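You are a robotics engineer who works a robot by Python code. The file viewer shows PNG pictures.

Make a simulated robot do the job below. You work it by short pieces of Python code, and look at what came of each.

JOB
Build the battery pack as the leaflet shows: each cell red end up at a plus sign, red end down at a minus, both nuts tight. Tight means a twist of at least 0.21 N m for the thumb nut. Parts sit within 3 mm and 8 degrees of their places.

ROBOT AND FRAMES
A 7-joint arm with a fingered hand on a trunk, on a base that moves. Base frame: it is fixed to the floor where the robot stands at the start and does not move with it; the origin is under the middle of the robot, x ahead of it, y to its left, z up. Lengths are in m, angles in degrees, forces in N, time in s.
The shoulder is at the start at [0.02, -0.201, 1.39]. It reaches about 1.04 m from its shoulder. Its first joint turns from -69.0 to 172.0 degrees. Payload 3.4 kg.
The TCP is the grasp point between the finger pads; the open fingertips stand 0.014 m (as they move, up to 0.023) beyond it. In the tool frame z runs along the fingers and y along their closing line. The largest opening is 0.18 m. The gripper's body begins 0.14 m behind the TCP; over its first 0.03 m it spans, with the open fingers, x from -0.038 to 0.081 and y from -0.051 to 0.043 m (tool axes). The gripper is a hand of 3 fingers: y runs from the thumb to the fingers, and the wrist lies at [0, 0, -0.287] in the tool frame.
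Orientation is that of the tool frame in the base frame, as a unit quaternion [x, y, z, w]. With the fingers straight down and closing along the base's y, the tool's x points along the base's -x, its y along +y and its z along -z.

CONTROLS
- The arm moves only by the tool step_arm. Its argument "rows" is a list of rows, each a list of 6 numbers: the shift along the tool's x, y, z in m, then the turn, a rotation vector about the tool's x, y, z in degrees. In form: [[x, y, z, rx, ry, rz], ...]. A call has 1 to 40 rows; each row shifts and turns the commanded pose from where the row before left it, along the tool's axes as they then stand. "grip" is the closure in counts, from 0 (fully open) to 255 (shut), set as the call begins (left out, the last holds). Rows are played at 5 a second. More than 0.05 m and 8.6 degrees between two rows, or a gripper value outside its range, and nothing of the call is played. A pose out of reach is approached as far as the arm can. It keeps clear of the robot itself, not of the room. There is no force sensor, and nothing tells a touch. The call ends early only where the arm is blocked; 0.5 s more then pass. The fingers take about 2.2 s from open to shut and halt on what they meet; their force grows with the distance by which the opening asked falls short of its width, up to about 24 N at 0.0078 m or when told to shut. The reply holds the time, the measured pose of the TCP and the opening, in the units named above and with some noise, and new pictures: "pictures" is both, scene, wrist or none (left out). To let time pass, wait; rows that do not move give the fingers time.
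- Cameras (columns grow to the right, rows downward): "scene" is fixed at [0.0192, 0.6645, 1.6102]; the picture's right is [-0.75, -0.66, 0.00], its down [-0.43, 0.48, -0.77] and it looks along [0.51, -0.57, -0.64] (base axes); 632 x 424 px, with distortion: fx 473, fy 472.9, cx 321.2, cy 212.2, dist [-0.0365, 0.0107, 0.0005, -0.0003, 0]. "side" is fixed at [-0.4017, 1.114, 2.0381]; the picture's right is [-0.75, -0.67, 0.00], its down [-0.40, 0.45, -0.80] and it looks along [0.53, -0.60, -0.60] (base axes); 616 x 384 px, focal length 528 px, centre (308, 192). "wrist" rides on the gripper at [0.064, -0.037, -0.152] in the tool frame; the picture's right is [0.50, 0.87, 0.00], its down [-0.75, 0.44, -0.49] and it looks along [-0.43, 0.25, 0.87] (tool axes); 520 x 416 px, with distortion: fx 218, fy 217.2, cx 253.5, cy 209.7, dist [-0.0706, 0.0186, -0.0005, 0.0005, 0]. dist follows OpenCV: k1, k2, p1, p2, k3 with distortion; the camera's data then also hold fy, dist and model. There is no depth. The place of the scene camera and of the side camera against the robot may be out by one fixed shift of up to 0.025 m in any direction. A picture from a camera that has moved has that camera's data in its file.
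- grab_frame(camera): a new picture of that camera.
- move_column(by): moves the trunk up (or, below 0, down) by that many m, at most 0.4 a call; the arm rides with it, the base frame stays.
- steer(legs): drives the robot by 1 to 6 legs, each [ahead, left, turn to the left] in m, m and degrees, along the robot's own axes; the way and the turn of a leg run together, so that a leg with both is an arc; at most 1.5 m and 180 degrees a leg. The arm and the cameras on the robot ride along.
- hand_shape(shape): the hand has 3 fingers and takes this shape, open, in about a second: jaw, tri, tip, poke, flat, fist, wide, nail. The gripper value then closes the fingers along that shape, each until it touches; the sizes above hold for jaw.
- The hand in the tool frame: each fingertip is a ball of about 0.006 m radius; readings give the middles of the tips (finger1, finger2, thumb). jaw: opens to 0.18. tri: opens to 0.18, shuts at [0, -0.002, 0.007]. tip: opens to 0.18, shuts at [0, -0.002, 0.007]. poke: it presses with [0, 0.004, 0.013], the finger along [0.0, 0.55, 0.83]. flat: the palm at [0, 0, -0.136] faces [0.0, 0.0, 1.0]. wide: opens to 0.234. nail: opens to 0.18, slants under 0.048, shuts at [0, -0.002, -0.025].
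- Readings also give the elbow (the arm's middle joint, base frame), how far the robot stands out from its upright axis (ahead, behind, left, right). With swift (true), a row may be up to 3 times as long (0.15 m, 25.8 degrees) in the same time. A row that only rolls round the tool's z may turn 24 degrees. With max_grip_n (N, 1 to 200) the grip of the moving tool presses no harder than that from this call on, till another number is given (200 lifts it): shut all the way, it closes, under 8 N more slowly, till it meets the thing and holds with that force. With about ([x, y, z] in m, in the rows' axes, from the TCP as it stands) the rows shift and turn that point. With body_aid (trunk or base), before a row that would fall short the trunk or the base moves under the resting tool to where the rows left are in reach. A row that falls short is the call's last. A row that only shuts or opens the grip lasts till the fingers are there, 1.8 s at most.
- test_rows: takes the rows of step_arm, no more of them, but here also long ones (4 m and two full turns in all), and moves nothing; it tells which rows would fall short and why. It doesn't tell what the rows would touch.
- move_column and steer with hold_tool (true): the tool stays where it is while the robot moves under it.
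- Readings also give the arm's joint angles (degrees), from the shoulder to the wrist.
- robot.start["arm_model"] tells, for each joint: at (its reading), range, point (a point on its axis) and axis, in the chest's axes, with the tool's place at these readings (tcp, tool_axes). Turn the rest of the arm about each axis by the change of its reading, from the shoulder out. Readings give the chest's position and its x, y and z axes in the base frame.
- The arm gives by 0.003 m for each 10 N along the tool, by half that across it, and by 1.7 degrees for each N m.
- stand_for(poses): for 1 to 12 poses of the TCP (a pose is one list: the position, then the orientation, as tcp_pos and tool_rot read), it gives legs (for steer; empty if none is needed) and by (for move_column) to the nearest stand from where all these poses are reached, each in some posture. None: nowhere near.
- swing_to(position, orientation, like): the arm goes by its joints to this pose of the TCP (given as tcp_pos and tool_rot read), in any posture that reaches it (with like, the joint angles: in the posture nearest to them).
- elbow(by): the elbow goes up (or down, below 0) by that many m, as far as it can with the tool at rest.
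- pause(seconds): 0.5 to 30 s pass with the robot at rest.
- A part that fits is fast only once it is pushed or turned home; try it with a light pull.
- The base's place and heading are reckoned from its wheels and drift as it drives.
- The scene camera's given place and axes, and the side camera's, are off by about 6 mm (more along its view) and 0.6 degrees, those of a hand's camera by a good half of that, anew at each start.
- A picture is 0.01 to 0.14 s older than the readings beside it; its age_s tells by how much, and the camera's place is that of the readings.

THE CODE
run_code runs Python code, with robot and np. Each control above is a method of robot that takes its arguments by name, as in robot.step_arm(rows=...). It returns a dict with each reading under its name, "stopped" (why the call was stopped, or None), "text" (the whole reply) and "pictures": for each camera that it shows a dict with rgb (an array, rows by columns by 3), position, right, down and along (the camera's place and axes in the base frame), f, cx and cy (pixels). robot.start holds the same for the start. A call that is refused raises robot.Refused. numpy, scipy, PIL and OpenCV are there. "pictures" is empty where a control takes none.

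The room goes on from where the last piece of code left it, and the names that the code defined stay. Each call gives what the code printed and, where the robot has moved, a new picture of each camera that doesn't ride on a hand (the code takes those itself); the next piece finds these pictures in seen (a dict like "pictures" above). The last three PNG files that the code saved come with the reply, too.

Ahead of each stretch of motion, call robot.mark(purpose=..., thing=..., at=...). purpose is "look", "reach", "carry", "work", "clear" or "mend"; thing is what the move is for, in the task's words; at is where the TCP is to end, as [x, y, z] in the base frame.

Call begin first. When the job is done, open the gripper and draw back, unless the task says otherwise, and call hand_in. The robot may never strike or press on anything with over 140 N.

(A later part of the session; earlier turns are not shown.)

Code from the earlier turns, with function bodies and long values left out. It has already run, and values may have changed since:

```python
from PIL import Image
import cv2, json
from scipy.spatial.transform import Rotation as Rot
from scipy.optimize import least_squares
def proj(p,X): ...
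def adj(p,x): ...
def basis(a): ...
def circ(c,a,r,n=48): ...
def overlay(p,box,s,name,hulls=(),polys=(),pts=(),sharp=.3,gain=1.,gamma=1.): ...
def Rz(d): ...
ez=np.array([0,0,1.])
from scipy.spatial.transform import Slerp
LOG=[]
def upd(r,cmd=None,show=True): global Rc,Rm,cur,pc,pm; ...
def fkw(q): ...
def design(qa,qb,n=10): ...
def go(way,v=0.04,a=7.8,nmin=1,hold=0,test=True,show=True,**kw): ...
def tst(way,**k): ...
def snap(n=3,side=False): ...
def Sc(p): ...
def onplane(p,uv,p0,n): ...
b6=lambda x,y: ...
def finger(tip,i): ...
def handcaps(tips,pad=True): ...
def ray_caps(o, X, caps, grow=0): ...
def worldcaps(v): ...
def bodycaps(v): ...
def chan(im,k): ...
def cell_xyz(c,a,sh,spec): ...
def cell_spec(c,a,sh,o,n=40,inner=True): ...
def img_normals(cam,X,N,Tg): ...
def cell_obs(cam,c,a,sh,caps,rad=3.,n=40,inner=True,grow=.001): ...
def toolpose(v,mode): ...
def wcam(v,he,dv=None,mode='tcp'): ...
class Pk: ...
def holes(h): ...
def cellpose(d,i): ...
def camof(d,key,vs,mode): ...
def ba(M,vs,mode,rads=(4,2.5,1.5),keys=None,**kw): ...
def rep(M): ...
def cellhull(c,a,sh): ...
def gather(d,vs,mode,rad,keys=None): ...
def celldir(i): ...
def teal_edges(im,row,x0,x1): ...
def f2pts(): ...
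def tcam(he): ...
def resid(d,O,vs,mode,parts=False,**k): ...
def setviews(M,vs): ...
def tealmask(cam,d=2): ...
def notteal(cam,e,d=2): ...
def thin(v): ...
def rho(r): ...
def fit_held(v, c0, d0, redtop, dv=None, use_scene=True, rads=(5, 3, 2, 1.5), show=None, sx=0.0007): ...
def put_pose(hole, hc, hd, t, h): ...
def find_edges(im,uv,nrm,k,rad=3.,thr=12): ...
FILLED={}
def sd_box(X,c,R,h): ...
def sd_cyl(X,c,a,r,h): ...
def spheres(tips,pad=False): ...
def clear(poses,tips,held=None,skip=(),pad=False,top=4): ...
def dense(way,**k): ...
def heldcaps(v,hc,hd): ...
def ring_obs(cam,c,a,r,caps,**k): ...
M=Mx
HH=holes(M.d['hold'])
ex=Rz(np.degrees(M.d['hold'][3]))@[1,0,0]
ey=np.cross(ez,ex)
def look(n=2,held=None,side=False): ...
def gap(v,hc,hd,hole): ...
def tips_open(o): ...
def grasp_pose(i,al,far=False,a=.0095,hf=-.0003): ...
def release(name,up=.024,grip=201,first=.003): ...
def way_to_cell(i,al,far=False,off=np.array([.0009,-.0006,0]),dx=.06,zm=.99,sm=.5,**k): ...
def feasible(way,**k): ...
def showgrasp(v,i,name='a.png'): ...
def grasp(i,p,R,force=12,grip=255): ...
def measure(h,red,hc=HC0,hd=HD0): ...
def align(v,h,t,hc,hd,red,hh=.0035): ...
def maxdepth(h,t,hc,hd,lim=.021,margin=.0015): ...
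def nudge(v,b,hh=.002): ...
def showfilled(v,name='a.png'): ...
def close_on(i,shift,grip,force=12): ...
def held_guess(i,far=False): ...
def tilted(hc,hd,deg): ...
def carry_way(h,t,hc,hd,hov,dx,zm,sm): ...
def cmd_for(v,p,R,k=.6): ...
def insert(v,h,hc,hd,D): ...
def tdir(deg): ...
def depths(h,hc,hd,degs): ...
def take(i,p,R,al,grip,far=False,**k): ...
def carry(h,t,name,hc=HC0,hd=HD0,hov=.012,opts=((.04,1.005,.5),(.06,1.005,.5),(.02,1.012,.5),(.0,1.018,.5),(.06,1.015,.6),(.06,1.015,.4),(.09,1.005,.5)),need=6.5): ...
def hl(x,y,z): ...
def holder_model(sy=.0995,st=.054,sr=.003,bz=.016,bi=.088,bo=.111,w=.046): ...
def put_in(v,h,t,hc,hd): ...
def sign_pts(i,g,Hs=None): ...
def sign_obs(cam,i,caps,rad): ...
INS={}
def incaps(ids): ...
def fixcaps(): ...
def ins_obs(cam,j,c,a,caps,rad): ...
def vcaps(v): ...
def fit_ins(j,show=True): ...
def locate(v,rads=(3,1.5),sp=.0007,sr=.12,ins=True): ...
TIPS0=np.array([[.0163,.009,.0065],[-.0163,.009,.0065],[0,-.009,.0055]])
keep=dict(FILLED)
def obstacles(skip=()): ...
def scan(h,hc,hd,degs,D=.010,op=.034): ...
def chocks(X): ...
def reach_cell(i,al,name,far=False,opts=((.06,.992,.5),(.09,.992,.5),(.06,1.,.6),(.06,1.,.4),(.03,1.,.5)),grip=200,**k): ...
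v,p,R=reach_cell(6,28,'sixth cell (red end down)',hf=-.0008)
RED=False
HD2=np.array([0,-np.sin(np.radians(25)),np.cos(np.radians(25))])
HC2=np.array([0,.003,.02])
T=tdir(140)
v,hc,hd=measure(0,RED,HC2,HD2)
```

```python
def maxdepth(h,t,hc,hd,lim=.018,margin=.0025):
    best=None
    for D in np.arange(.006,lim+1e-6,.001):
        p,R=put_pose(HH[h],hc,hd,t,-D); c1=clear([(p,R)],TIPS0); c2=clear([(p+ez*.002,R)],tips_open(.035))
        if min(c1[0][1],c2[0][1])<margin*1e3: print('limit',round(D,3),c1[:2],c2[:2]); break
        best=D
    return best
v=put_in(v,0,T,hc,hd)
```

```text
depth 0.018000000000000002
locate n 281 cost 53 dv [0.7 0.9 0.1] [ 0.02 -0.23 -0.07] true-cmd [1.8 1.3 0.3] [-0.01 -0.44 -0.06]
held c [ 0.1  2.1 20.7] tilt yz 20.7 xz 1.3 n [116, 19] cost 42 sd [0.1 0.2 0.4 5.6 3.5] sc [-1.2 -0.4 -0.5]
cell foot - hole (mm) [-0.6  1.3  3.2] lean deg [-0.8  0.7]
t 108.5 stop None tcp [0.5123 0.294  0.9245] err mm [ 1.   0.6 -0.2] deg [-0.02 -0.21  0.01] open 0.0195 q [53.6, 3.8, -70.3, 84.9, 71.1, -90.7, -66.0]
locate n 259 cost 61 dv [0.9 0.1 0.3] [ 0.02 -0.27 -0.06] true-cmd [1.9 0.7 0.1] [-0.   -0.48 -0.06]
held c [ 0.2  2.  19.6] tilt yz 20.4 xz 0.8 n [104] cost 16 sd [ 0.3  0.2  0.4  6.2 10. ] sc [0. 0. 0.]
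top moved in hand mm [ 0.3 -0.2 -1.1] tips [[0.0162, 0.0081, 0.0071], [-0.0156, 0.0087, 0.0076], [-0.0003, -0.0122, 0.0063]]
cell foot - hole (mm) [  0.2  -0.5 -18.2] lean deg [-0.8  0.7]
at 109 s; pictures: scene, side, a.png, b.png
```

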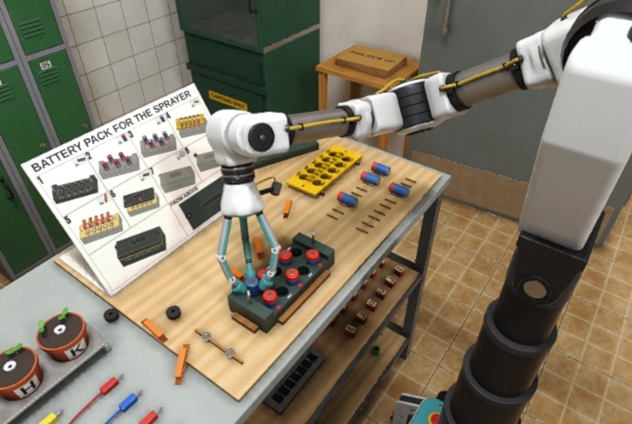

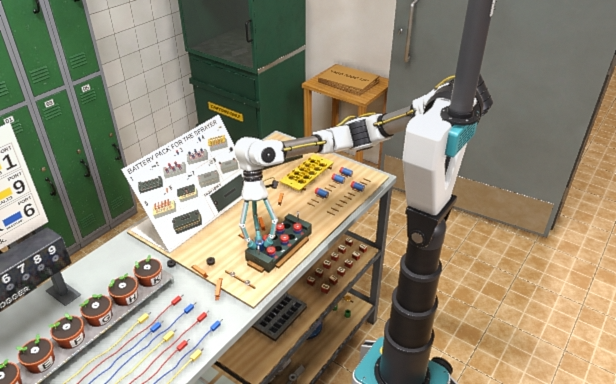

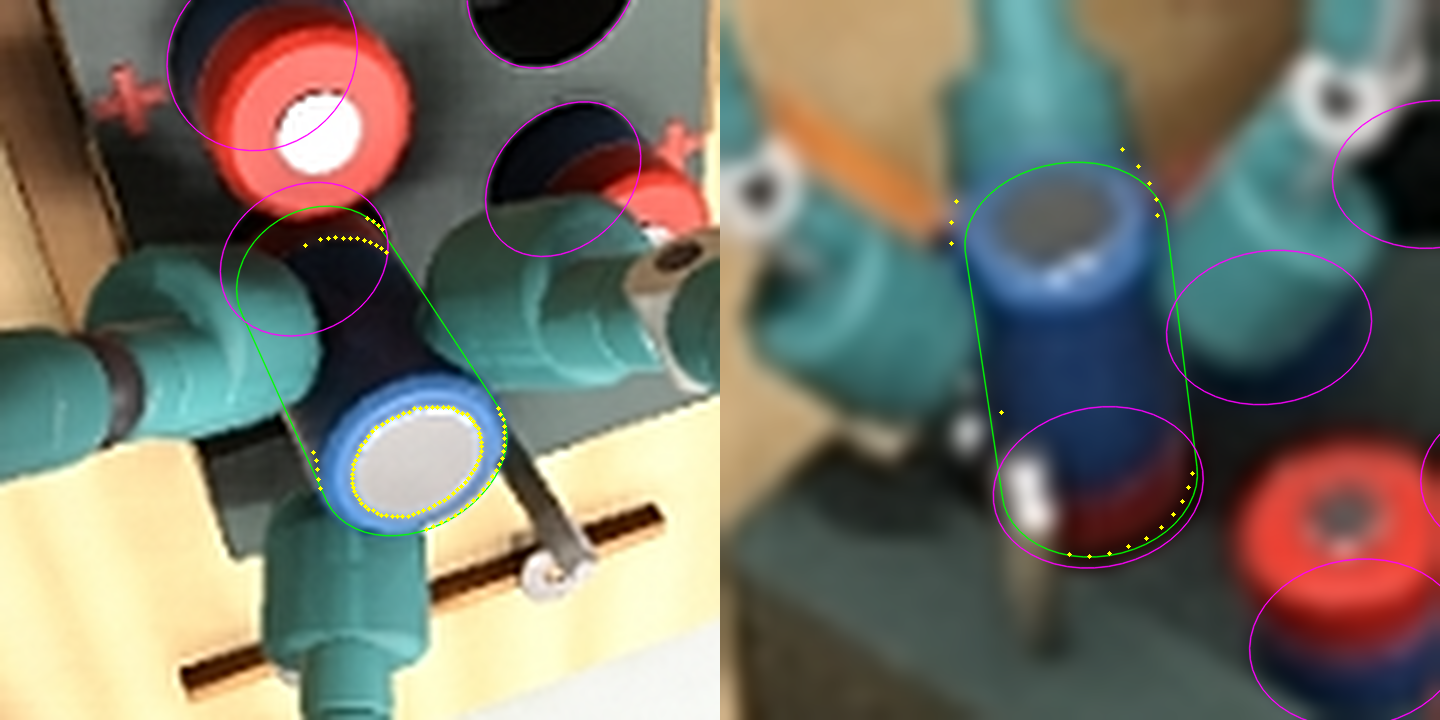

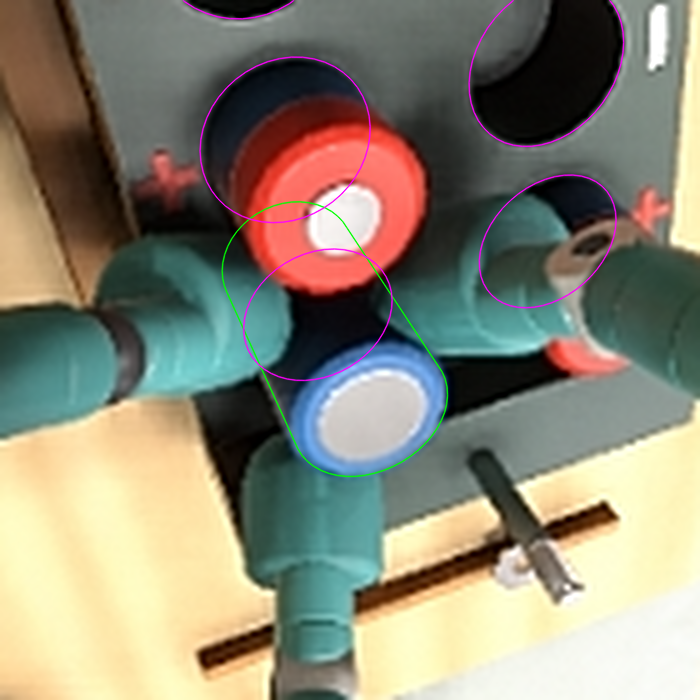

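```python
release('sixth cell',grip=206); FILLED[0]='-'
v=look(); locate(v); fit_ins(0); showfilled(v,'c.png')
v,p,R=reach_cell(8,28,'seventh cell (red end down)',hf=-.0008); showgrasp(v,8)
```

```text
t 110.0 stop None tcp [0.5126 0.2937 0.9483] err mm [ 1.3  0.3 -0.4] deg [ 0.03 -0.31 -0.01] open 0.0336 q [54.9, 4.0, -69.1, 86.9, 72.3, -92.6, -64.3]
locate n 279 cost 52 dv [ 0.9  1.  -0.3] [ 0.02 -0.23 -0.07] true-cmd [ 2.2  1.3 -0.6] [ 0.05 -0.54 -0.09]
cell in 0 - views 1 n 63 cost 7 off mm [ 0.1 -0.2  2.6] lean [-0.  -0.1]
0.06 0.992 0.5 would fall short: row 13, 14, 15 (row 13: joint 4 at its end (1 is at the shoulder); short by 0.038 m and 5.0 degrees; another posture of the arm reaches the last pose; with body_aid the robot looks for a place from which the rows are in reach) [('cell8', np.float64(20.3), 46), ('stud-1', np.float64(26.8), 14), ('stud1', np.float64(33.0), 0), ('in1', np.float64(33.9), 0)]
0.09 0.992 0.5 would fall short: row 13, 14, 15 (row 13: joint 4 at its end (1 is at the shoulder); short by 0.02 m and 3.0 degrees; another posture of the arm reaches the last pose; with body_aid the robot looks for a place from which the rows are in reach) [('cell8', np.float64(20.6), 46), ('stud1', np.float64(33.4), 0), ('in1', np.float64(34.4), 0), ('in0', np.float64(36.9), 0)]
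0.06 1.0 0.6 would fall short: row 13, 14 (row 13: joint 4 at its end (1 is at the shoulder); short by 0.041 m and 4.0 degrees; another posture of the arm reaches the last pose; with body_aid the robot looks for a place from which the rows are in reach) [('cell8', np.float64(20.4), 46), ('stud-1', np.float64(33.1), 15), ('stud1', np.float64(33.3), 0), ('in1', np.float64(34.6), 0)]
0.06 1.0 0.4 would fall short: row 13, 14, 15, 16 (row 13: the arm would meet the robot's body; short by 0.038 m and 6.0 degrees; another posture of the arm reaches the last pose; with body_aid the robot looks for a place from which the rows are in reach) [('cell8', np.float64(20.2), 46), ('stud1', np.float64(33.2), 0), ('in1', np.float64(34.0), 0), ('stud-1', np.float64(34.0), 14)]
0.03 1.0 0.5 would fall short: row 12, 13, 14, 15 (row 12: joint 4 at its end (1 is at the shoulder); short by 0.046 m and 6.0 degrees; another posture of the arm reaches the last pose; with body_aid the robot looks for a place from which the rows are in reach) [('cell8', np.float64(20.6), 43), ('stud-1', np.float64(29.5), 14), ('stud1', np.float64(33.5), 0), ('in1', np.float64(34.8), 0)]
Traceback (most recent call last):
  File "code69", line 4, in <module>
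    v,p,R=reach_cell(8,28,'seventh cell (red end down)',hf=-.0008); showgrasp(v,8)
          ~~~~~~~~~~^^^^^^^^^^^^^^^^^^^^^^^^^^^^^^^^^^^^^^^^^^^^^^
  File "code66", line 15, in reach_cell
    else: raise Exception('no way')
          ^^^^^^^^^^^^^^^^^^^^^^^^^
Exception: no way
at 110 s; pictures: scene, side, c.png
```

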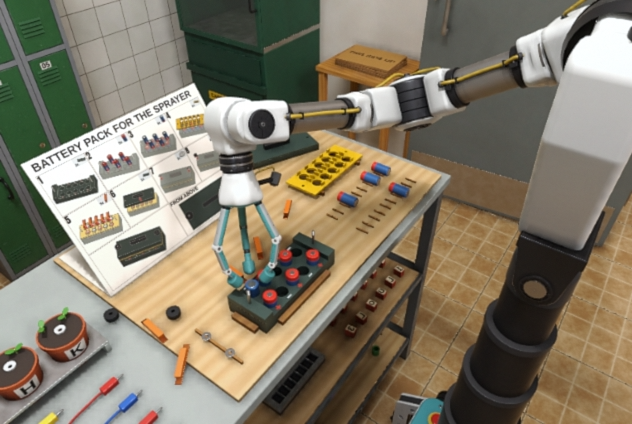

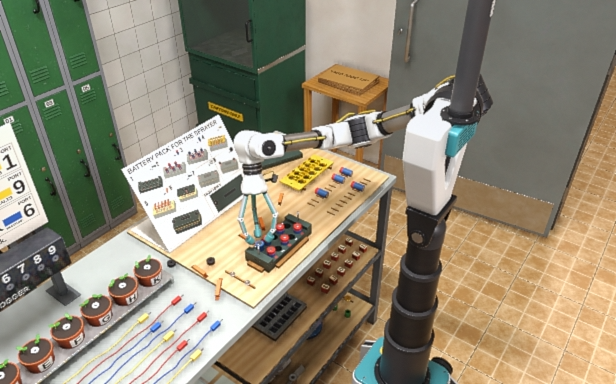

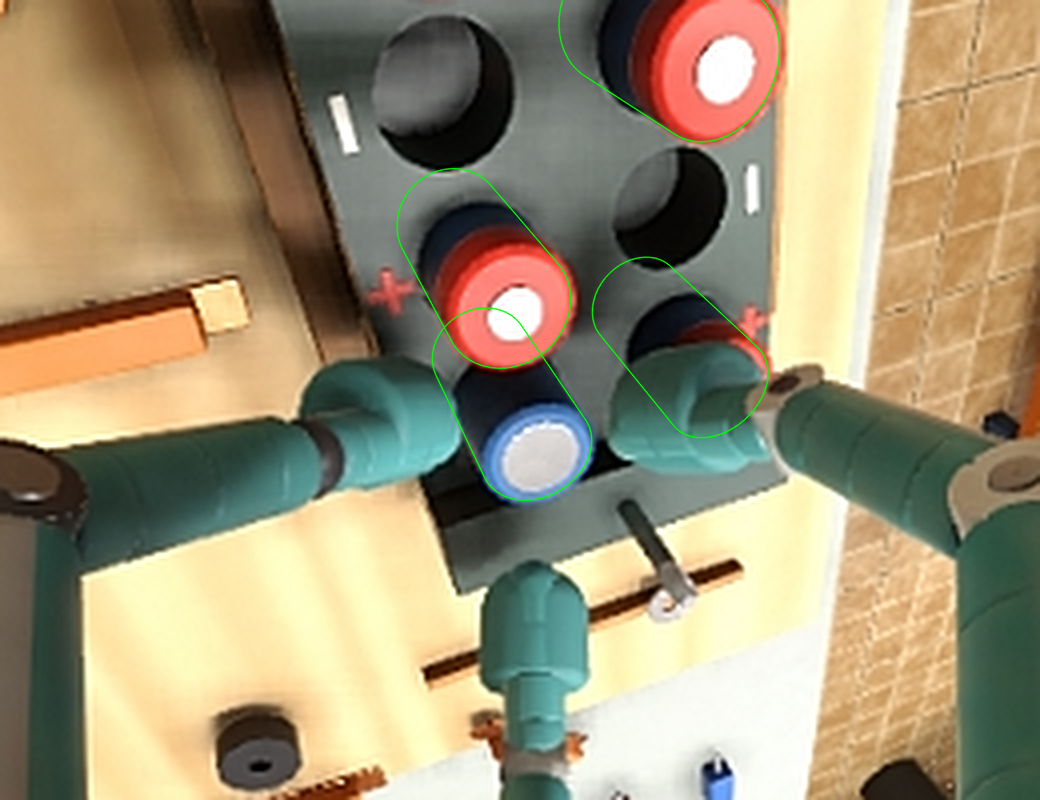

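```python
print([clear([grasp_pose(i,28,hf=-.0008)],tips_open(.039)) for i in (1,3,4)])
v,p,R=reach_cell(1,28,'seventh cell (red end down)',hf=-.0008,opts=((.03,.992,.5),(.06,.992,.5),(.09,.992,.5),(.06,1.,.6))); showgrasp(v,1)
```

```text
[[('table', np.float64(2.2), 0), ('cell1', np.float64(3.9), 0), ('chocks', np.float64(4.7), 0), ('cell8', np.float64(36.0), 0)], [('table', np.float64(2.2), 0), ('cell3', np.float64(3.9), 0), ('chocks', np.float64(4.7), 0), ('cell4', np.float64(5.5), 0)], [('cell8', np.float64(-11.9), 0), ('table', np.float64(2.2), 0), ('cell4', np.float64(3.9), 0), ('chocks', np.float64(4.7), 0)]]
[('cell1', np.float64(21.6), 34), ('stud-1', np.float64(34.1), 13)]
t 113.4 stop None tcp [ 0.5391 -0.0717  0.9173] err mm [ 0.1 -0.5  2. ] deg [-0.37 -0.15  0.31] open 0.0379 q [43.4, 54.7, -117.0, 121.8, -40.2, -80.5, -62.3]
locate n 288 cost 67 dv [-0.   0.8 -1. ] [ 0.12 -0.14 -0.08] true-cmd [0.1 0.3 1. ] [-0.26 -0.3   0.22]
final clear [('table', np.float64(2.2), 3), ('cell1', np.float64(3.5), 2), ('chocks', np.float64(4.7), 3), ('cell8', np.float64(36.0), 3)]
at 113 s; pictures: scene, side, a.png
```

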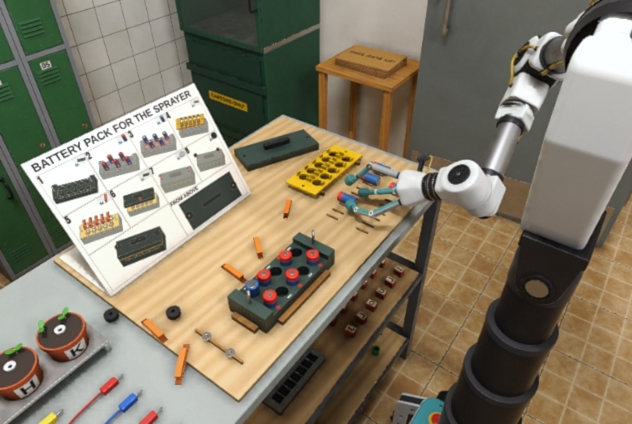

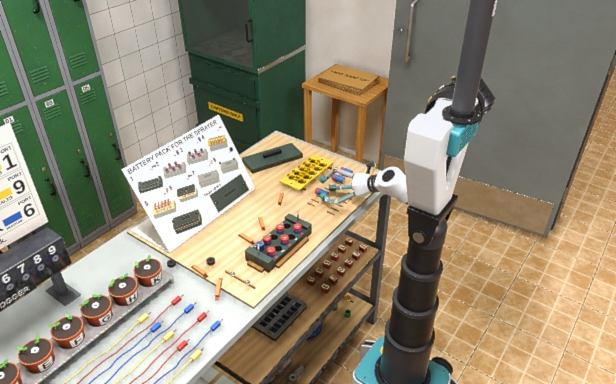

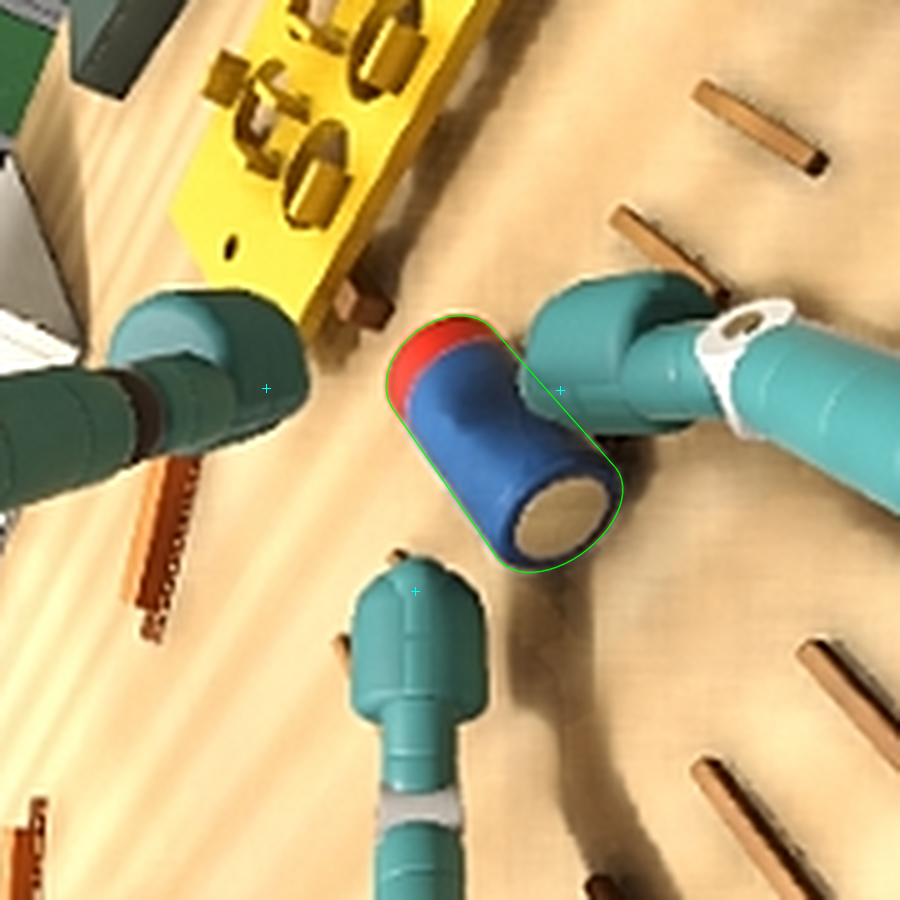

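```python
take(1,p,R,28,237,hf=-.0008)
HD2=np.array([0,-np.sin(np.radians(22)),np.cos(np.radians(22))]); HC2=np.array([0,.002,.02])
T=tdir(137)
def carry_way(h,t,hc,hd,hov,dx,zm,sm,off=None):
    ph,Rh=put_pose(HH[h],hc,hd,t,hov); ph=ph-(np.array([.0018,.0008,0]) if t@ex>0 else np.array([.0003,0,-.0003])); mid=Slerp([0,1],Rot.from_matrix([Rc,Rh]))
    a=pc.copy(); a[2]=.955; a+=ex*.01; b=ph.copy(); b[2]=max(ph[2]+.025,.992); m=(a+b)/2+ex*dx; m[2]=zm
    first=[(pc+ez*.016,Rc,.01)] if pc[2]<.905 else []
    return first+[(a,mid(.04).as_matrix()),(m,mid(sm).as_matrix()),(b,mid(.95).as_matrix()),(ph,Rh,.015)]
carry(2,T,'seventh cell to a minus hole',HC2,HD2,hov=.016,opts=((.02,1.008,.5),(.04,1.008,.5),(.06,1.008,.5),(.02,1.015,.5)),need=5)
v,hc,hd=measure(2,RED,HC2,HD2)
```

```text
locate n 253 cost 74 dv [-0.1 -0.7  0.5] [ 0.02 -0.19  0.09] true-cmd [0.5 0.5 0.4] [-0.37 -0.41  0.14]
off target mm [ 0.5  0.2 -0.1]
t 115.7 stop None tcp [ 0.5463 -0.0698  0.8944] err mm [ 0.9  1.1 -0.4] deg [-0.56 -0.11 -0.14] open 0.0247 q [42.4, 53.0, -116.4, 117.9, -40.0, -79.4, -60.4]
tips [[0.0164, 0.0076, 0.007], [-0.0162, 0.0066, 0.0071], [0.0006, -0.0131, 0.0054]]
[('in3', np.float64(8.6), 37), ('in1', np.float64(9.7), 39), ('holder', np.float64(16.0), 39), ('in7', np.float64(17.3), 39)]
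t 119.6 stop None tcp [0.5184 0.2259 0.9582] err mm [ 1.4 -0.2 -0.1] deg [-0.24 -0.64 -0.01] open 0.0251 q [56.7, 14.2, -70.5, 96.6, 77.1, -92.1, -60.6]
tips [[0.0164, 0.0079, 0.0066], [-0.0158, 0.0071, 0.006], [0.0006, -0.0131, 0.0054]]
locate n 260 cost 44 dv [-0.6  0.2  0.5] [-0.18 -0.19 -0.08] true-cmd [0.8 0.  0.4] [-0.42 -0.83 -0.09]
held c [ 1.3  0.3 18.1] tilt yz 21.1 xz 0.9 n [134] cost 19 sd [0.1 0.1 0.3 3.7 3. ] sc [0. 0. 0.]
held c [ 1.1  0.6 19. ] tilt yz 20.9 xz 1.1 n [134, 29] cost 50 sd [0.1 0.1 0.3 3.9 2.8] sc [-1.5  0.9 -1.5]
cell foot - hole (mm) [-0.4 -3.  16.8] lean deg [-0.8 -0.6]
at 120 s; pictures: scene, side, a.png
```

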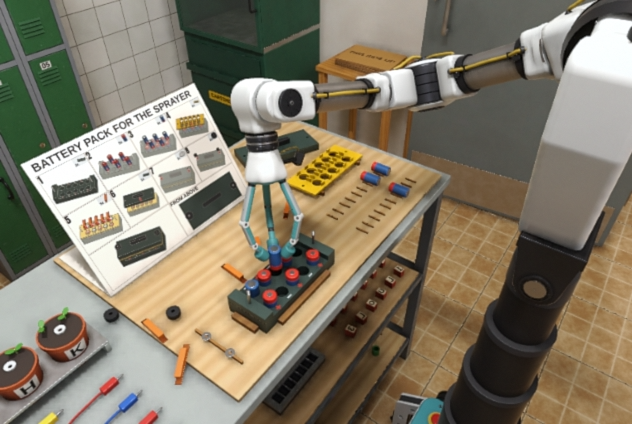

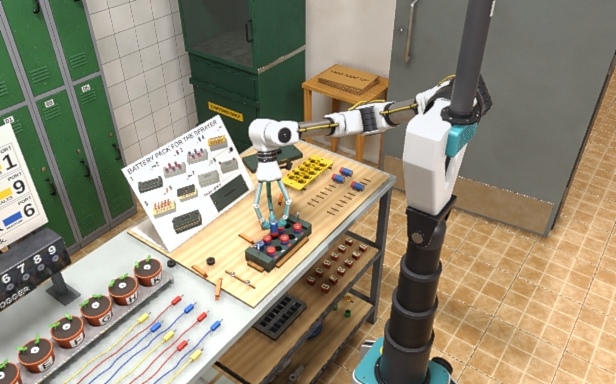

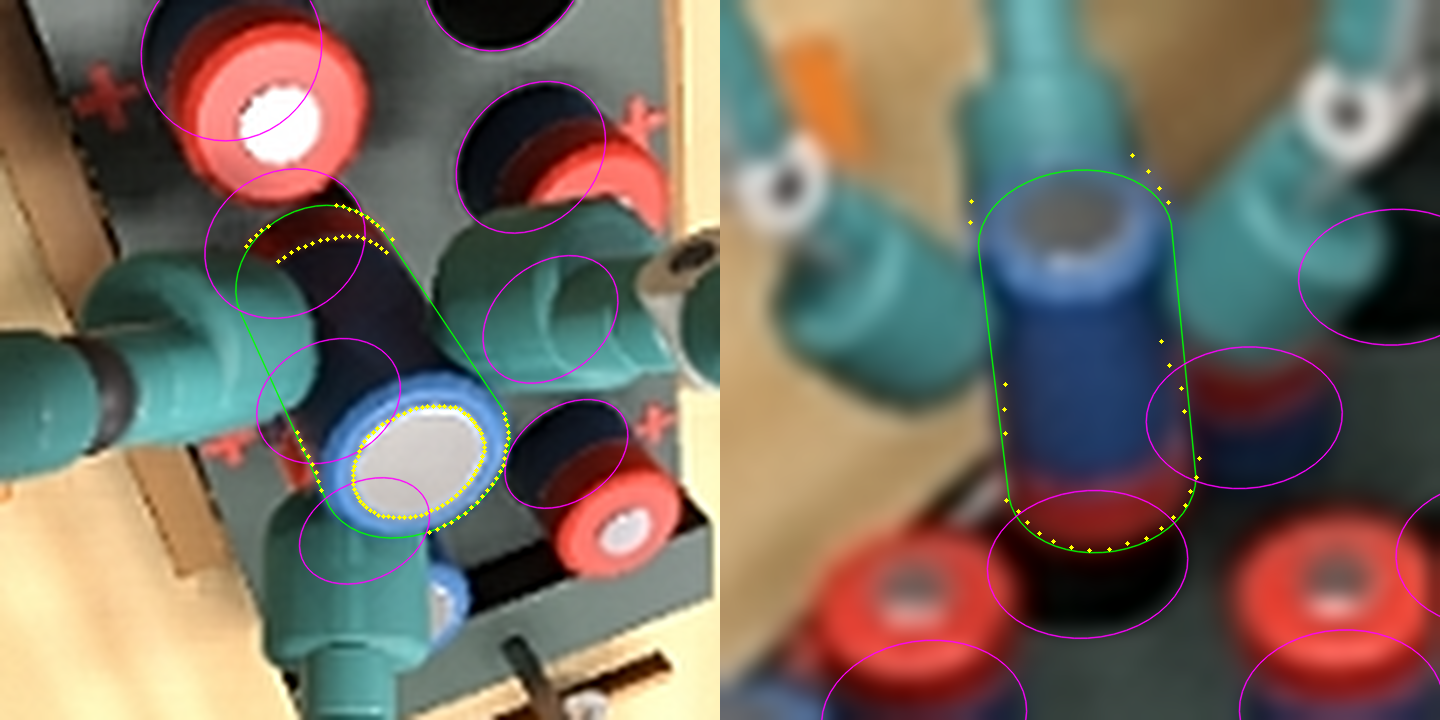

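```python
def fit_held(v,c0,d0,redtop,dv=None,use_scene=True,rads=(5,3,2,1.5),show=None,sx=.0003):
    d=M.d; dv=np.zeros(6) if dv is None else dv; p=v['p']+dv[:3]; R=Rot.from_rotvec(dv[3:]).as_matrix()@v['R']
    cams=[wcam(v,d['he'],dv)]+([adj(v['s'],d['sc'])] if use_scene else []); sg=-1 if redtop else 1
    b1,b2=basis(d0); x=np.r_[c0,np.zeros(9)]
    tp=np.unique(np.array([l['fingertips'] for l in LOG[-3:] if abs(l['opening']-cur['opening'])<.006]),axis=0); x0=(tp[:,0,0]+tp[:,1,0]).mean()/2*.7
    def un(x): a=d0+b1*x[3]+b2*x[4]; return x[:3],a/np.linalg.norm(a)
    def W(x,k): c,a=un(x); return p+R@c+(x[5:8] if k else 0),sg*(R@a)
    fl=incaps(v.get('filled',{})); fl=[(a,b,.013) for a,b,r in fl]
    for rad in rads:
        O=[]
        for k,cam in enumerate(cams):
            sp,e,n=cell_obs(cam,*W(x,k),d['sh'],thin(v)+(bodycaps(v) if k else [])+fl,rad=rad if k==0 else min(rad,2),n=72 if k==0 else 30,inner=k==0,grow=0)
            ok=notteal(cam,e,2 if k==0 else 1); O.append((tuple(s[ok] for s in sp),e[ok],n[ok]))
        def rs(x):
            r=[rho((((proj(cam,cell_xyz(*W(x,k),d['sh'],sp))-e)*n).sum(1)+(d['bias'][1-k]+x[8+k])*(sp[0]<3)+x[10]*(sp[0]>3)+x[11]*(sp[0]==3))/.35) for k,(cam,(sp,e,n)) in enumerate(zip(cams,O)) if len(e)]
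            c,a=un(x); xm=(c+a*(.007-c[2])/a[2])[0]-x0
            return np.concatenate(r+[[xm/sx],(x[:3]-c0)/.004,x[3:5]/.15,x[5:8]/.0005,x[8:12]/np.array([.12,.25,.25,.2])])
        o=least_squares(rs,x,x_scale='jac'); x=o.x
    c,a=un(x); C=np.linalg.inv(o.jac.T@o.jac)
    print('held c',np.round(c*1e3,1),'tilt yz %.1f xz %.1f'%(np.degrees(np.arctan2(-a[1],a[2])),np.degrees(np.arcsin(a[0]))),'n',[len(q[1]) for q in O],'cost %.0f'%o.cost,'x0 %.1f'%(x0*1e3),'sc',np.round(x[5:8]*1e3,1),'b',np.round(x[8:],2))
    if show:
        out=[]
        for k,cam in enumerate(cams):
            u=np.round(proj(cam,W(x,k)[0])).astype(int); h=(60,24)[k]; s=(6,15)[k]; box=(u[0]-h,u[1]-h,u[0]+h,u[1]+h)
            im=overlay(cam,box,s,show,hulls=[cellhull(*W(x,k),d['sh'])],polys=[circ(hh,ez,d['hold'][6]) for i,hh in enumerate(holes(d['hold'])) if i not in v.get('filled',{})],gamma=.75)
            for q in O[k][1]: cv2.circle(im,tuple(int(t) for t in np.round((q-box[:2]+.5)*s-.5)),2,(255,255,0),-1)
            out.append(im)
        Image.fromarray(np.concatenate(out,1)).save(show)
    return c,a
c,a=fit_held(v,hc,hd,RED,dv=v['dv'],use_scene=False,rads=(2,1.5)); gap(v,c,a,HH[2])
hc,hd=fit_held(v,hc,hd,RED,dv=v['dv'],rads=(2,1.5),show='a.png'); gap(v,hc,hd,HH[2])
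v,hc,hd,b=align(v,2,T,hc,hd,RED)
```

```text
held c [ 0.7  0.6 19.8] tilt yz 21.8 xz 1.3 n [134] cost 15 x0 0.1 sc [-0. -0.  0.] b [0.13 0.   0.2  0.05]
cell foot - hole (mm) [-0.2 -2.8 16. ] lean deg [-0.2 -1.3]
held c [ 0.8  0.7 19.8] tilt yz 21.6 xz 1.3 n [134, 30] cost 33 x0 0.1 sc [-0.5 -0.3 -0.1] b [0.12 0.7  0.19 0.03]
cell foot - hole (mm) [-0.3 -2.8 16. ] lean deg [-0.3 -1.2]
locate n 284 cost 54 dv [0.9 0.2 0.1] [-0.07 -0.21 -0.09] true-cmd [1.9 0.4 1.6] [-0.2  -0.51 -0.05]
held c [ 0.8  0.9 20.6] tilt yz 20.8 xz 1.8 n [118, 21] cost 45 x0 0.1 sc [-0.3 -0.3  0. ] b [0.02 0.66 0.21 0.1 ]
cell foot - hole (mm) [0.6 0.6 4.3] lean deg [-0.9  0.2]
at 120 s; pictures: scene, side, a.png
```

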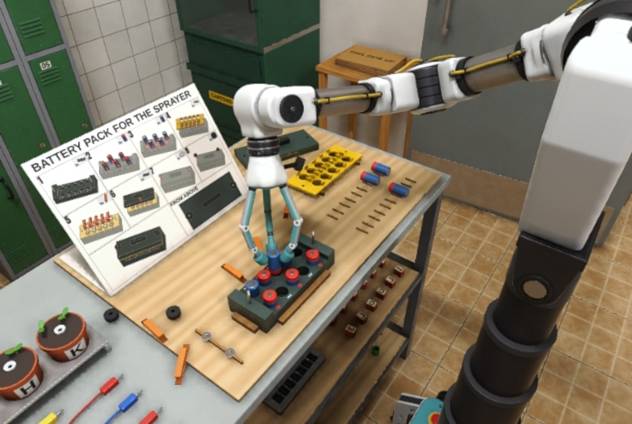

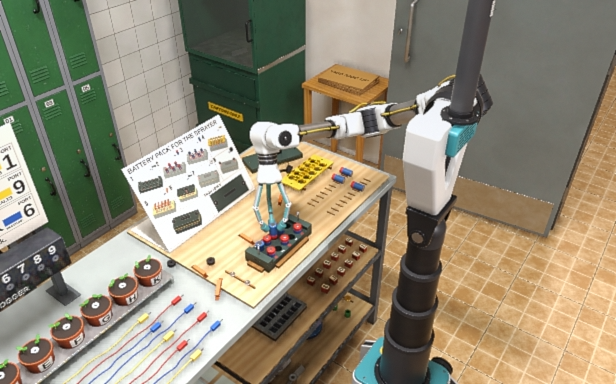

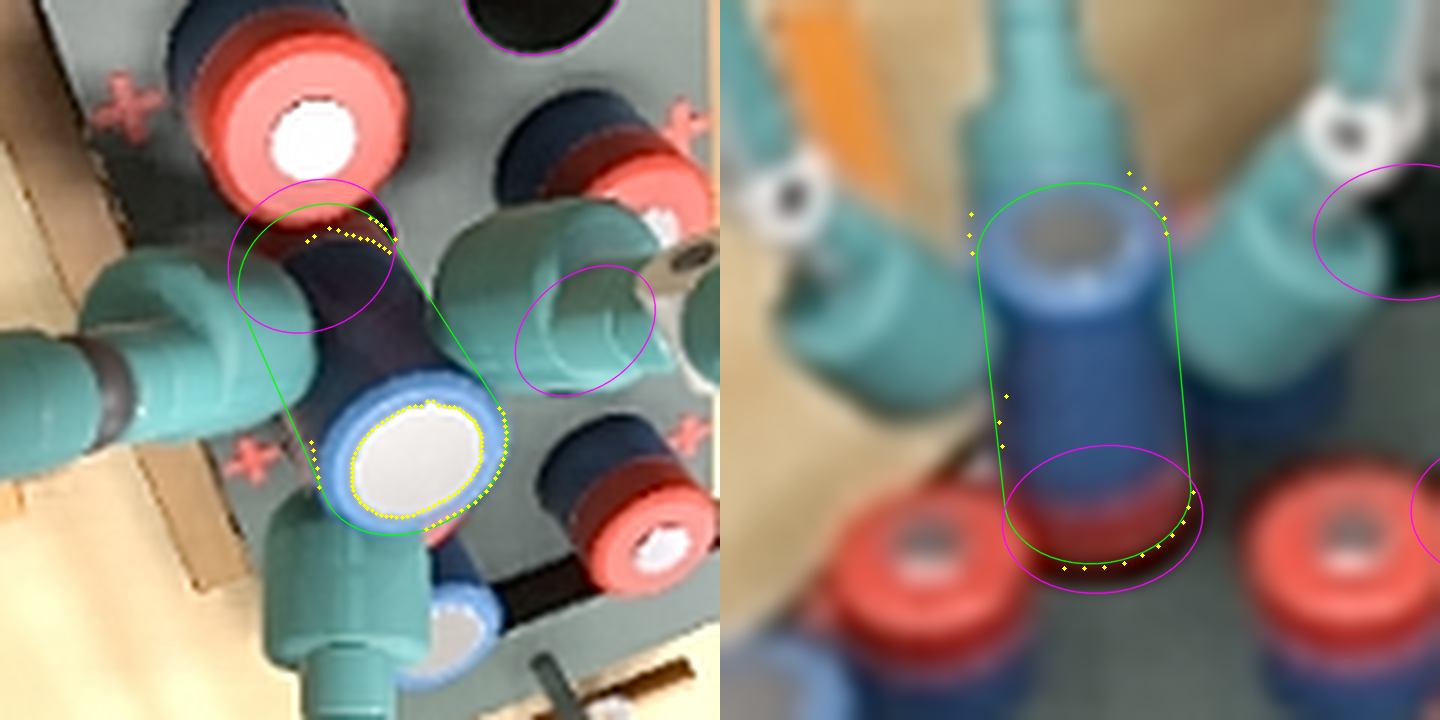

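```python
hc=(hc+c)/2; hd=(hd+a)/np.linalg.norm(hd+a); gap(v,hc,hd,HH[2])
D=maxdepth(2,T,hc,hd); print(D); v=insert(v,2,hc,hd,D)
```

```text
cell foot - hole (mm) [1.1 0.4 4.6] lean deg [-0.4  0.1]
limit 0.012 [('in1', np.float64(3.9), 0), ('in3', np.float64(6.3), 0)] [('in1', np.float64(2.1), 0), ('in3', np.float64(6.8), 0)]
0.011
t 121.9 stop None tcp [0.5177 0.2272 0.9303] err mm [ 1.4 -0.2 -0.1] deg [-0.18 -0.2   0.06] open 0.0245 q [54.4, 14.7, -71.5, 95.6, 74.8, -88.9, -62.4]
locate n 305 cost 61 dv [ 0.  -0.2  1.2] [-0.13 -0.28 -0.13] true-cmd [ 1.4 -0.4  1.1] [-0.31 -0.47 -0.07]
held c [ 1.   1.2 20.6] tilt yz 20.4 xz 2.4 n [106] cost 22 x0 0.2 sc [ 0.  0. -0.] b [0.06 0.   0.2  0.  ]
top moved in hand mm [-0.2  0.1  0.3] tips [[0.017, 0.008, 0.0059], [-0.0158, 0.0071, 0.006], [0.0006, -0.0131, 0.0054]]
cell foot - hole (mm) [ -0.5  -0.8 -11.4] lean deg [-0.4 -0. ]
at 122 s; pictures: scene, side, b.png
```

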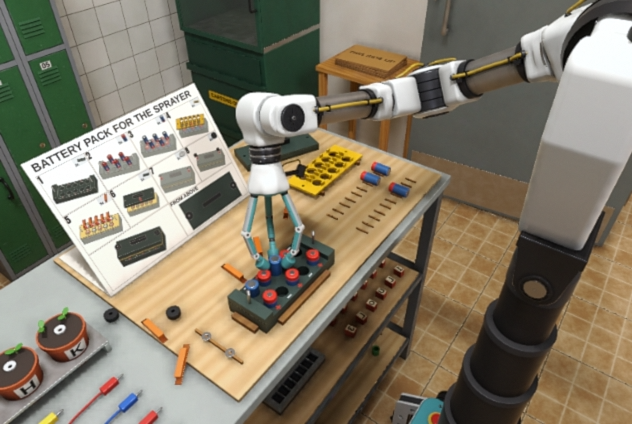

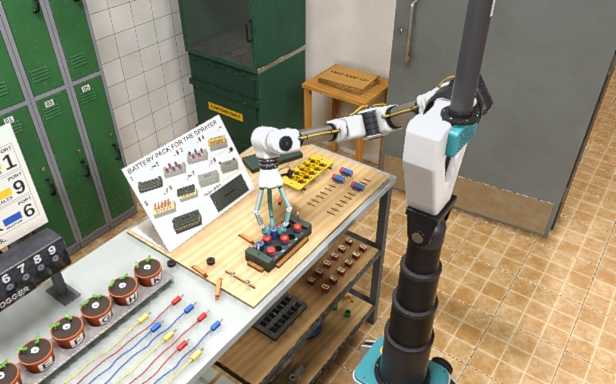

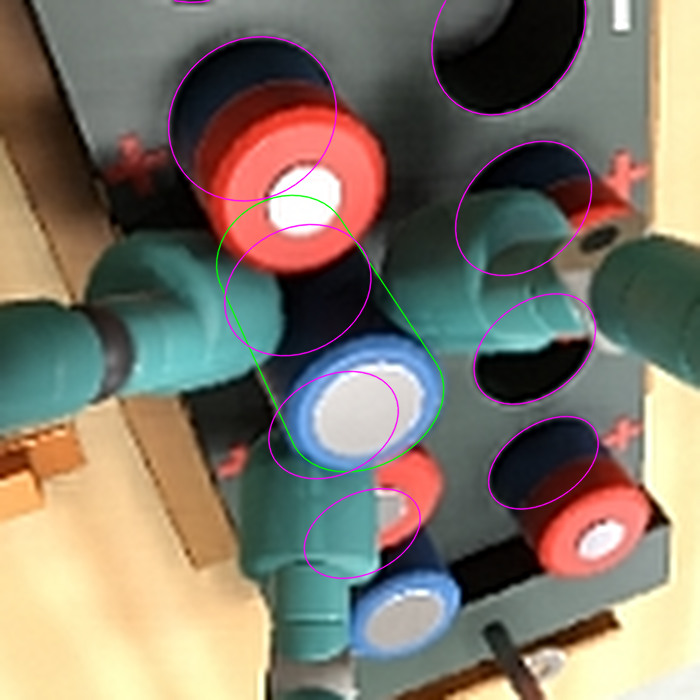

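```python
release('seventh cell',grip=205); FILLED[2]='-'
v=look(); locate(v); fit_ins(2); showfilled(v,'c.png')
assert abs(INS[2][0][2]-HH[2][2]-.002)<.002
v,p,R=reach_cell(3,28,'eighth cell (red end down)',hf=-.0008,opts=((.03,.992,.5),(.06,.992,.5),(.09,.992,.5),(.06,1.,.6))); showgrasp(v,3)
```

```text
t 123.4 stop None tcp [0.5169 0.2276 0.9547] err mm [0.6 0.2 0.3] deg [-0.18 -0.2   0.06] open 0.0346 q [55.8, 14.7, -70.3, 97.3, 76.3, -90.7, -60.8]
locate n 293 cost 56 dv [1.2 0.5 0.1] [-0.05 -0.25 -0.15] true-cmd [1.7 0.7 0.4] [-0.24 -0.44 -0.09]
cell in 2 - views 1 n 64 cost 6 off mm [-0.4 -0.4  2.8] lean [-0.1 -0.1]
[('cell3', np.float64(20.7), 37), ('cell4', np.float64(26.0), 37)]
t 127.1 stop None tcp [ 0.55   -0.1791  0.9169] err mm [1.1 1.7 1.6] deg [-0.26 -0.44 -0.01] open 0.0386 q [34.1, 71.4, -105.0, 119.4, -49.0, -63.4, -56.0]
locate n 245 cost 55 dv [-1.  -0.5 -0.4] [-0.02 -0.13 -0.01] true-cmd [0.1 1.1 1.2] [-0.28 -0.57 -0.02]
final clear [('table', np.float64(2.2), 3), ('cell3', np.float64(3.4), 2), ('chocks', np.float64(4.7), 3), ('cell4', np.float64(5.5), 3)]
at 127 s; pictures: scene, side, c.png, a.png
```

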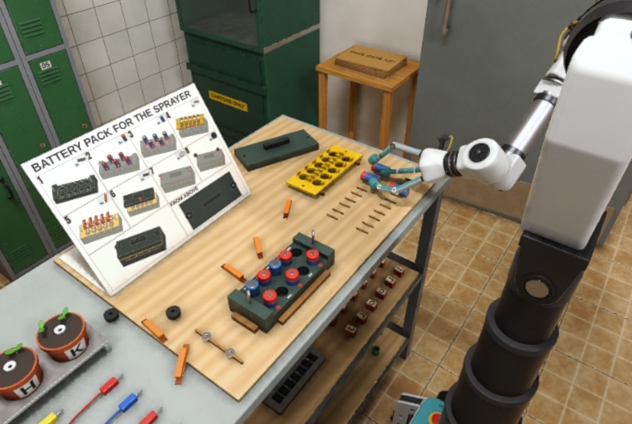

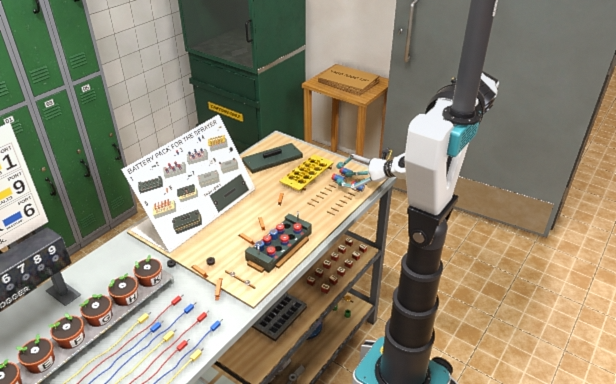

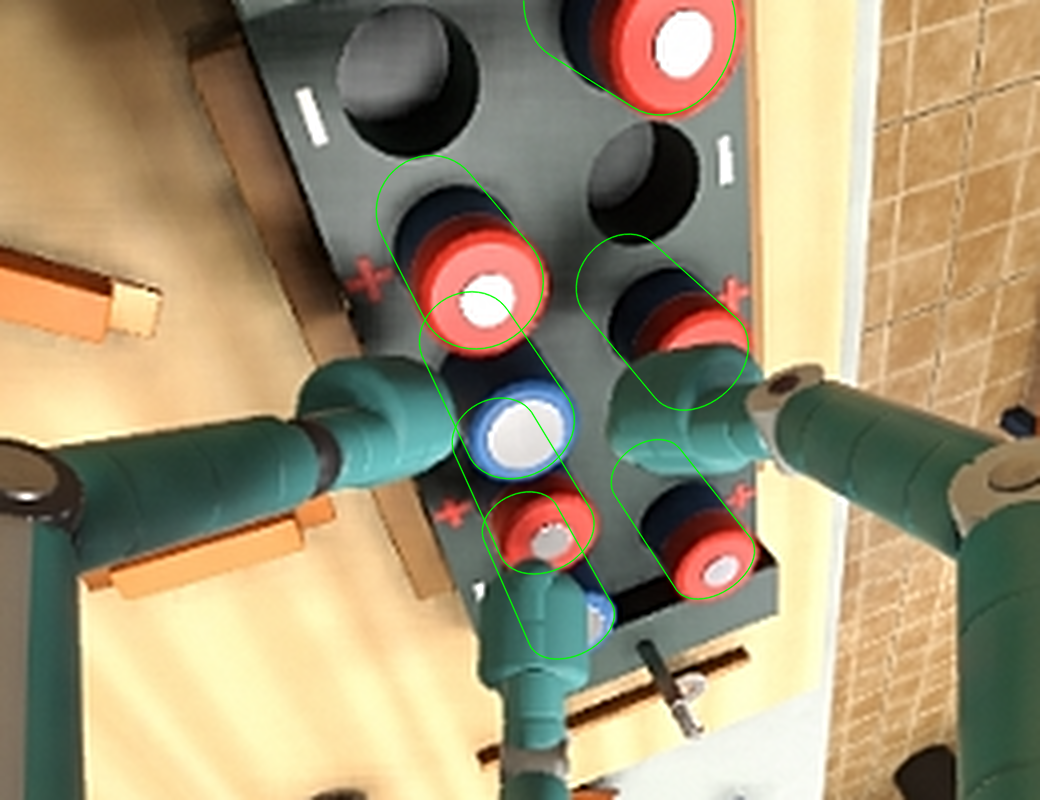

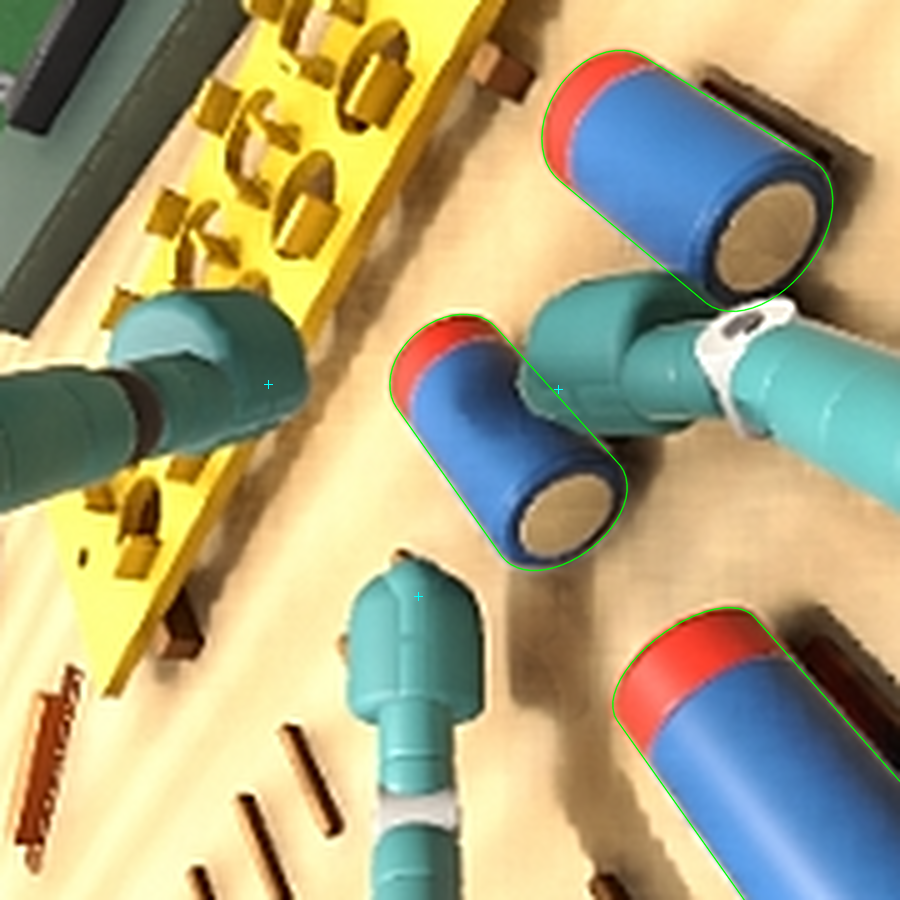

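```python
take(3,p,R,28,237,hf=-.0008)
HC2=np.array([0,.0012,.020])
T=tdir(44)
carry(6,T,'eighth cell to a minus hole',HC2,HD2,hov=.016,opts=((.02,1.008,.5),(.04,1.008,.5),(.06,1.008,.5),(.02,1.015,.5),(.04,1.018,.5)),need=5)
v,hc,hd=measure(6,RED,HC2,HD2)
```

```text
locate n 245 cost 63 dv [-0.5 -0.1 -0.7] [-0.01 -0.01  0.01] true-cmd [0.9 0.3 1.9] [-0.44 -0.79 -0.01]
off target mm [ 0.8 -0.5  1.2]
t 129.3 stop None tcp [ 0.5559 -0.1815  0.8962] err mm [ 1.3 -0.9  2.5] deg [-0.41 -0.67  0.09] open 0.0267 q [33.4, 69.3, -104.7, 115.3, -49.7, -62.3, -54.0]
tips [[0.0172, 0.0062, 0.0054], [-0.0165, 0.0075, 0.0052], [-0.0002, -0.0119, 0.0039]]
[('in7', np.float64(8.9), 58), ('in5', np.float64(9.3), 60), ('stud-1', np.float64(13.4), 36), ('holder', np.float64(16.3), 60)]
t 134.5 stop None tcp [0.4571 0.2556 0.9587] err mm [-1.1 -0.5 -0.2] deg [-0.11 -0.62  0.43] open 0.0253 q [46.7, 14.9, -85.0, 122.9, 31.2, -93.2, 53.6]
tips [[0.0165, 0.0082, 0.0067], [-0.0157, 0.0083, 0.0065], [-0.0002, -0.0108, 0.0047]]
locate n 197 cost 51 dv [0.7 0.4 0.8] [ 0.25 -0.06 -0.07] true-cmd [-0.4 -0.1  0.7] [ 0.13 -0.68  0.36]
held c [ 0.7  1.6 20.3] tilt yz 23.2 xz 1.3 n [139] cost 33 x0 0.3 sc [ 0. -0. -0.] b [0.09 0.   0.15 0.12]
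held c [ 0.5  1.7 20.9] tilt yz 23.5 xz 1.5 n [138, 20] cost 42 x0 0.3 sc [ 0.1  0.5 -0.2] b [0.11 0.7  0.2  0.09]
cell foot - hole (mm) [-1.   1.  16.4] lean deg [-1.4 -0. ]
at 135 s; pictures: scene, side, a.png
```

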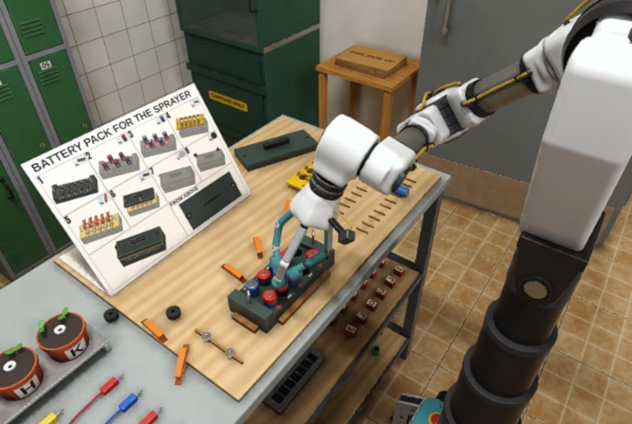

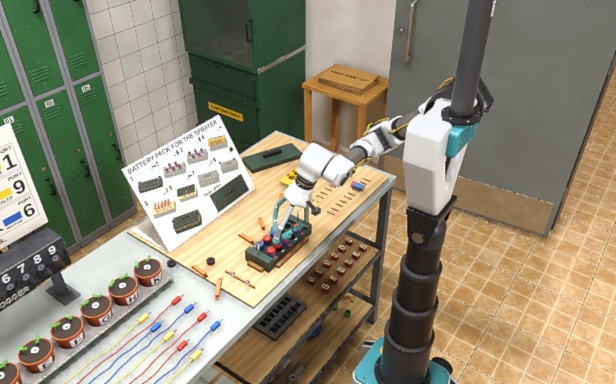

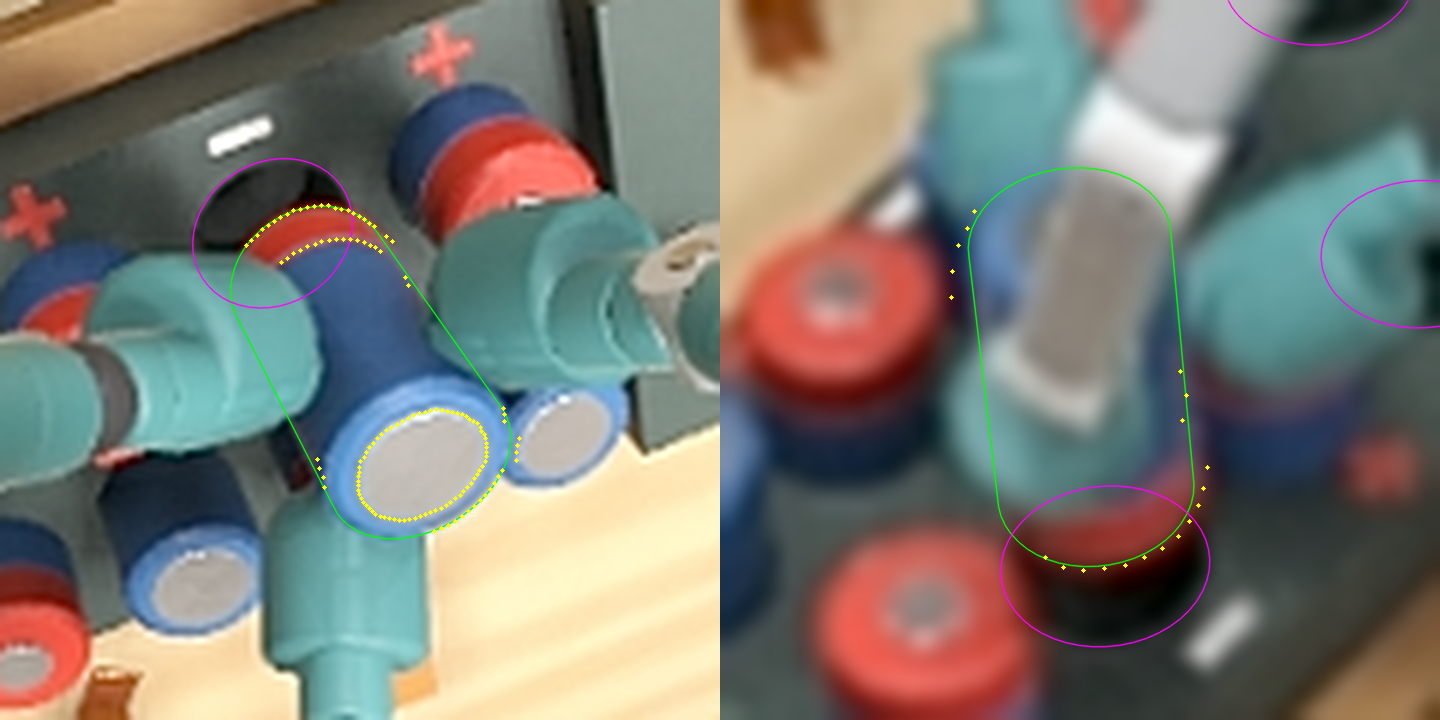

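```python
v=put_in(v,6,T,hc,hd)
```

```text
limit 0.014 [('in5', np.float64(4.9), 0), ('in7', np.float64(5.7), 0)] [('in5', np.float64(2.0), 0), ('in7', np.float64(6.0), 0)]
depth 0.013000000000000001
locate n 220 cost 55 dv [-0.6  0.1  0.5] [ 0.27 -0.16 -0.14] true-cmd [-0.4  0.2  0.1] [ 0.11 -0.25 -0.08]
held c [ 0.6  1.6 20.4] tilt yz 22.6 xz 1.3 n [138, 14] cost 25 x0 0.3 sc [-0.3  0.1 -0.2] b [0.11 0.8  0.17 0.14]
cell foot - hole (mm) [-0.3  0.2  3.6] lean deg [0.6 0.5]
t 137.3 stop None tcp [0.4582 0.2546 0.9277] err mm [ 0.1 -0.3 -1.8] deg [-0.2  -0.2   0.04] open 0.025 q [44.3, 15.3, -87.7, 120.4, 26.1, -90.2, 54.2]
locate n 265 cost 56 dv [-0.1  0.9  0.2] [ 0.28 -0.09 -0.2 ] true-cmd [ 0.   0.6 -1.7] [ 0.08 -0.28 -0.16]
held c [-0.2  3.2 21.3] tilt yz 18.6 xz -0.1 n [115] cost 25 x0 0.3 sc [-0.  0.  0.] b [-0.11 -0.   -0.03  0.4 ]
top moved in hand mm [-0.3  0.1  0.2] tips [[0.0165, 0.0082, 0.0067], [-0.0157, 0.0083, 0.0065], [0.0, -0.0124, 0.0054]]
cell foot - hole (mm) [  0.5   0.3 -14.7] lean deg [0.6 0.5]
at 137 s; pictures: scene, side, a.png, b.png
```

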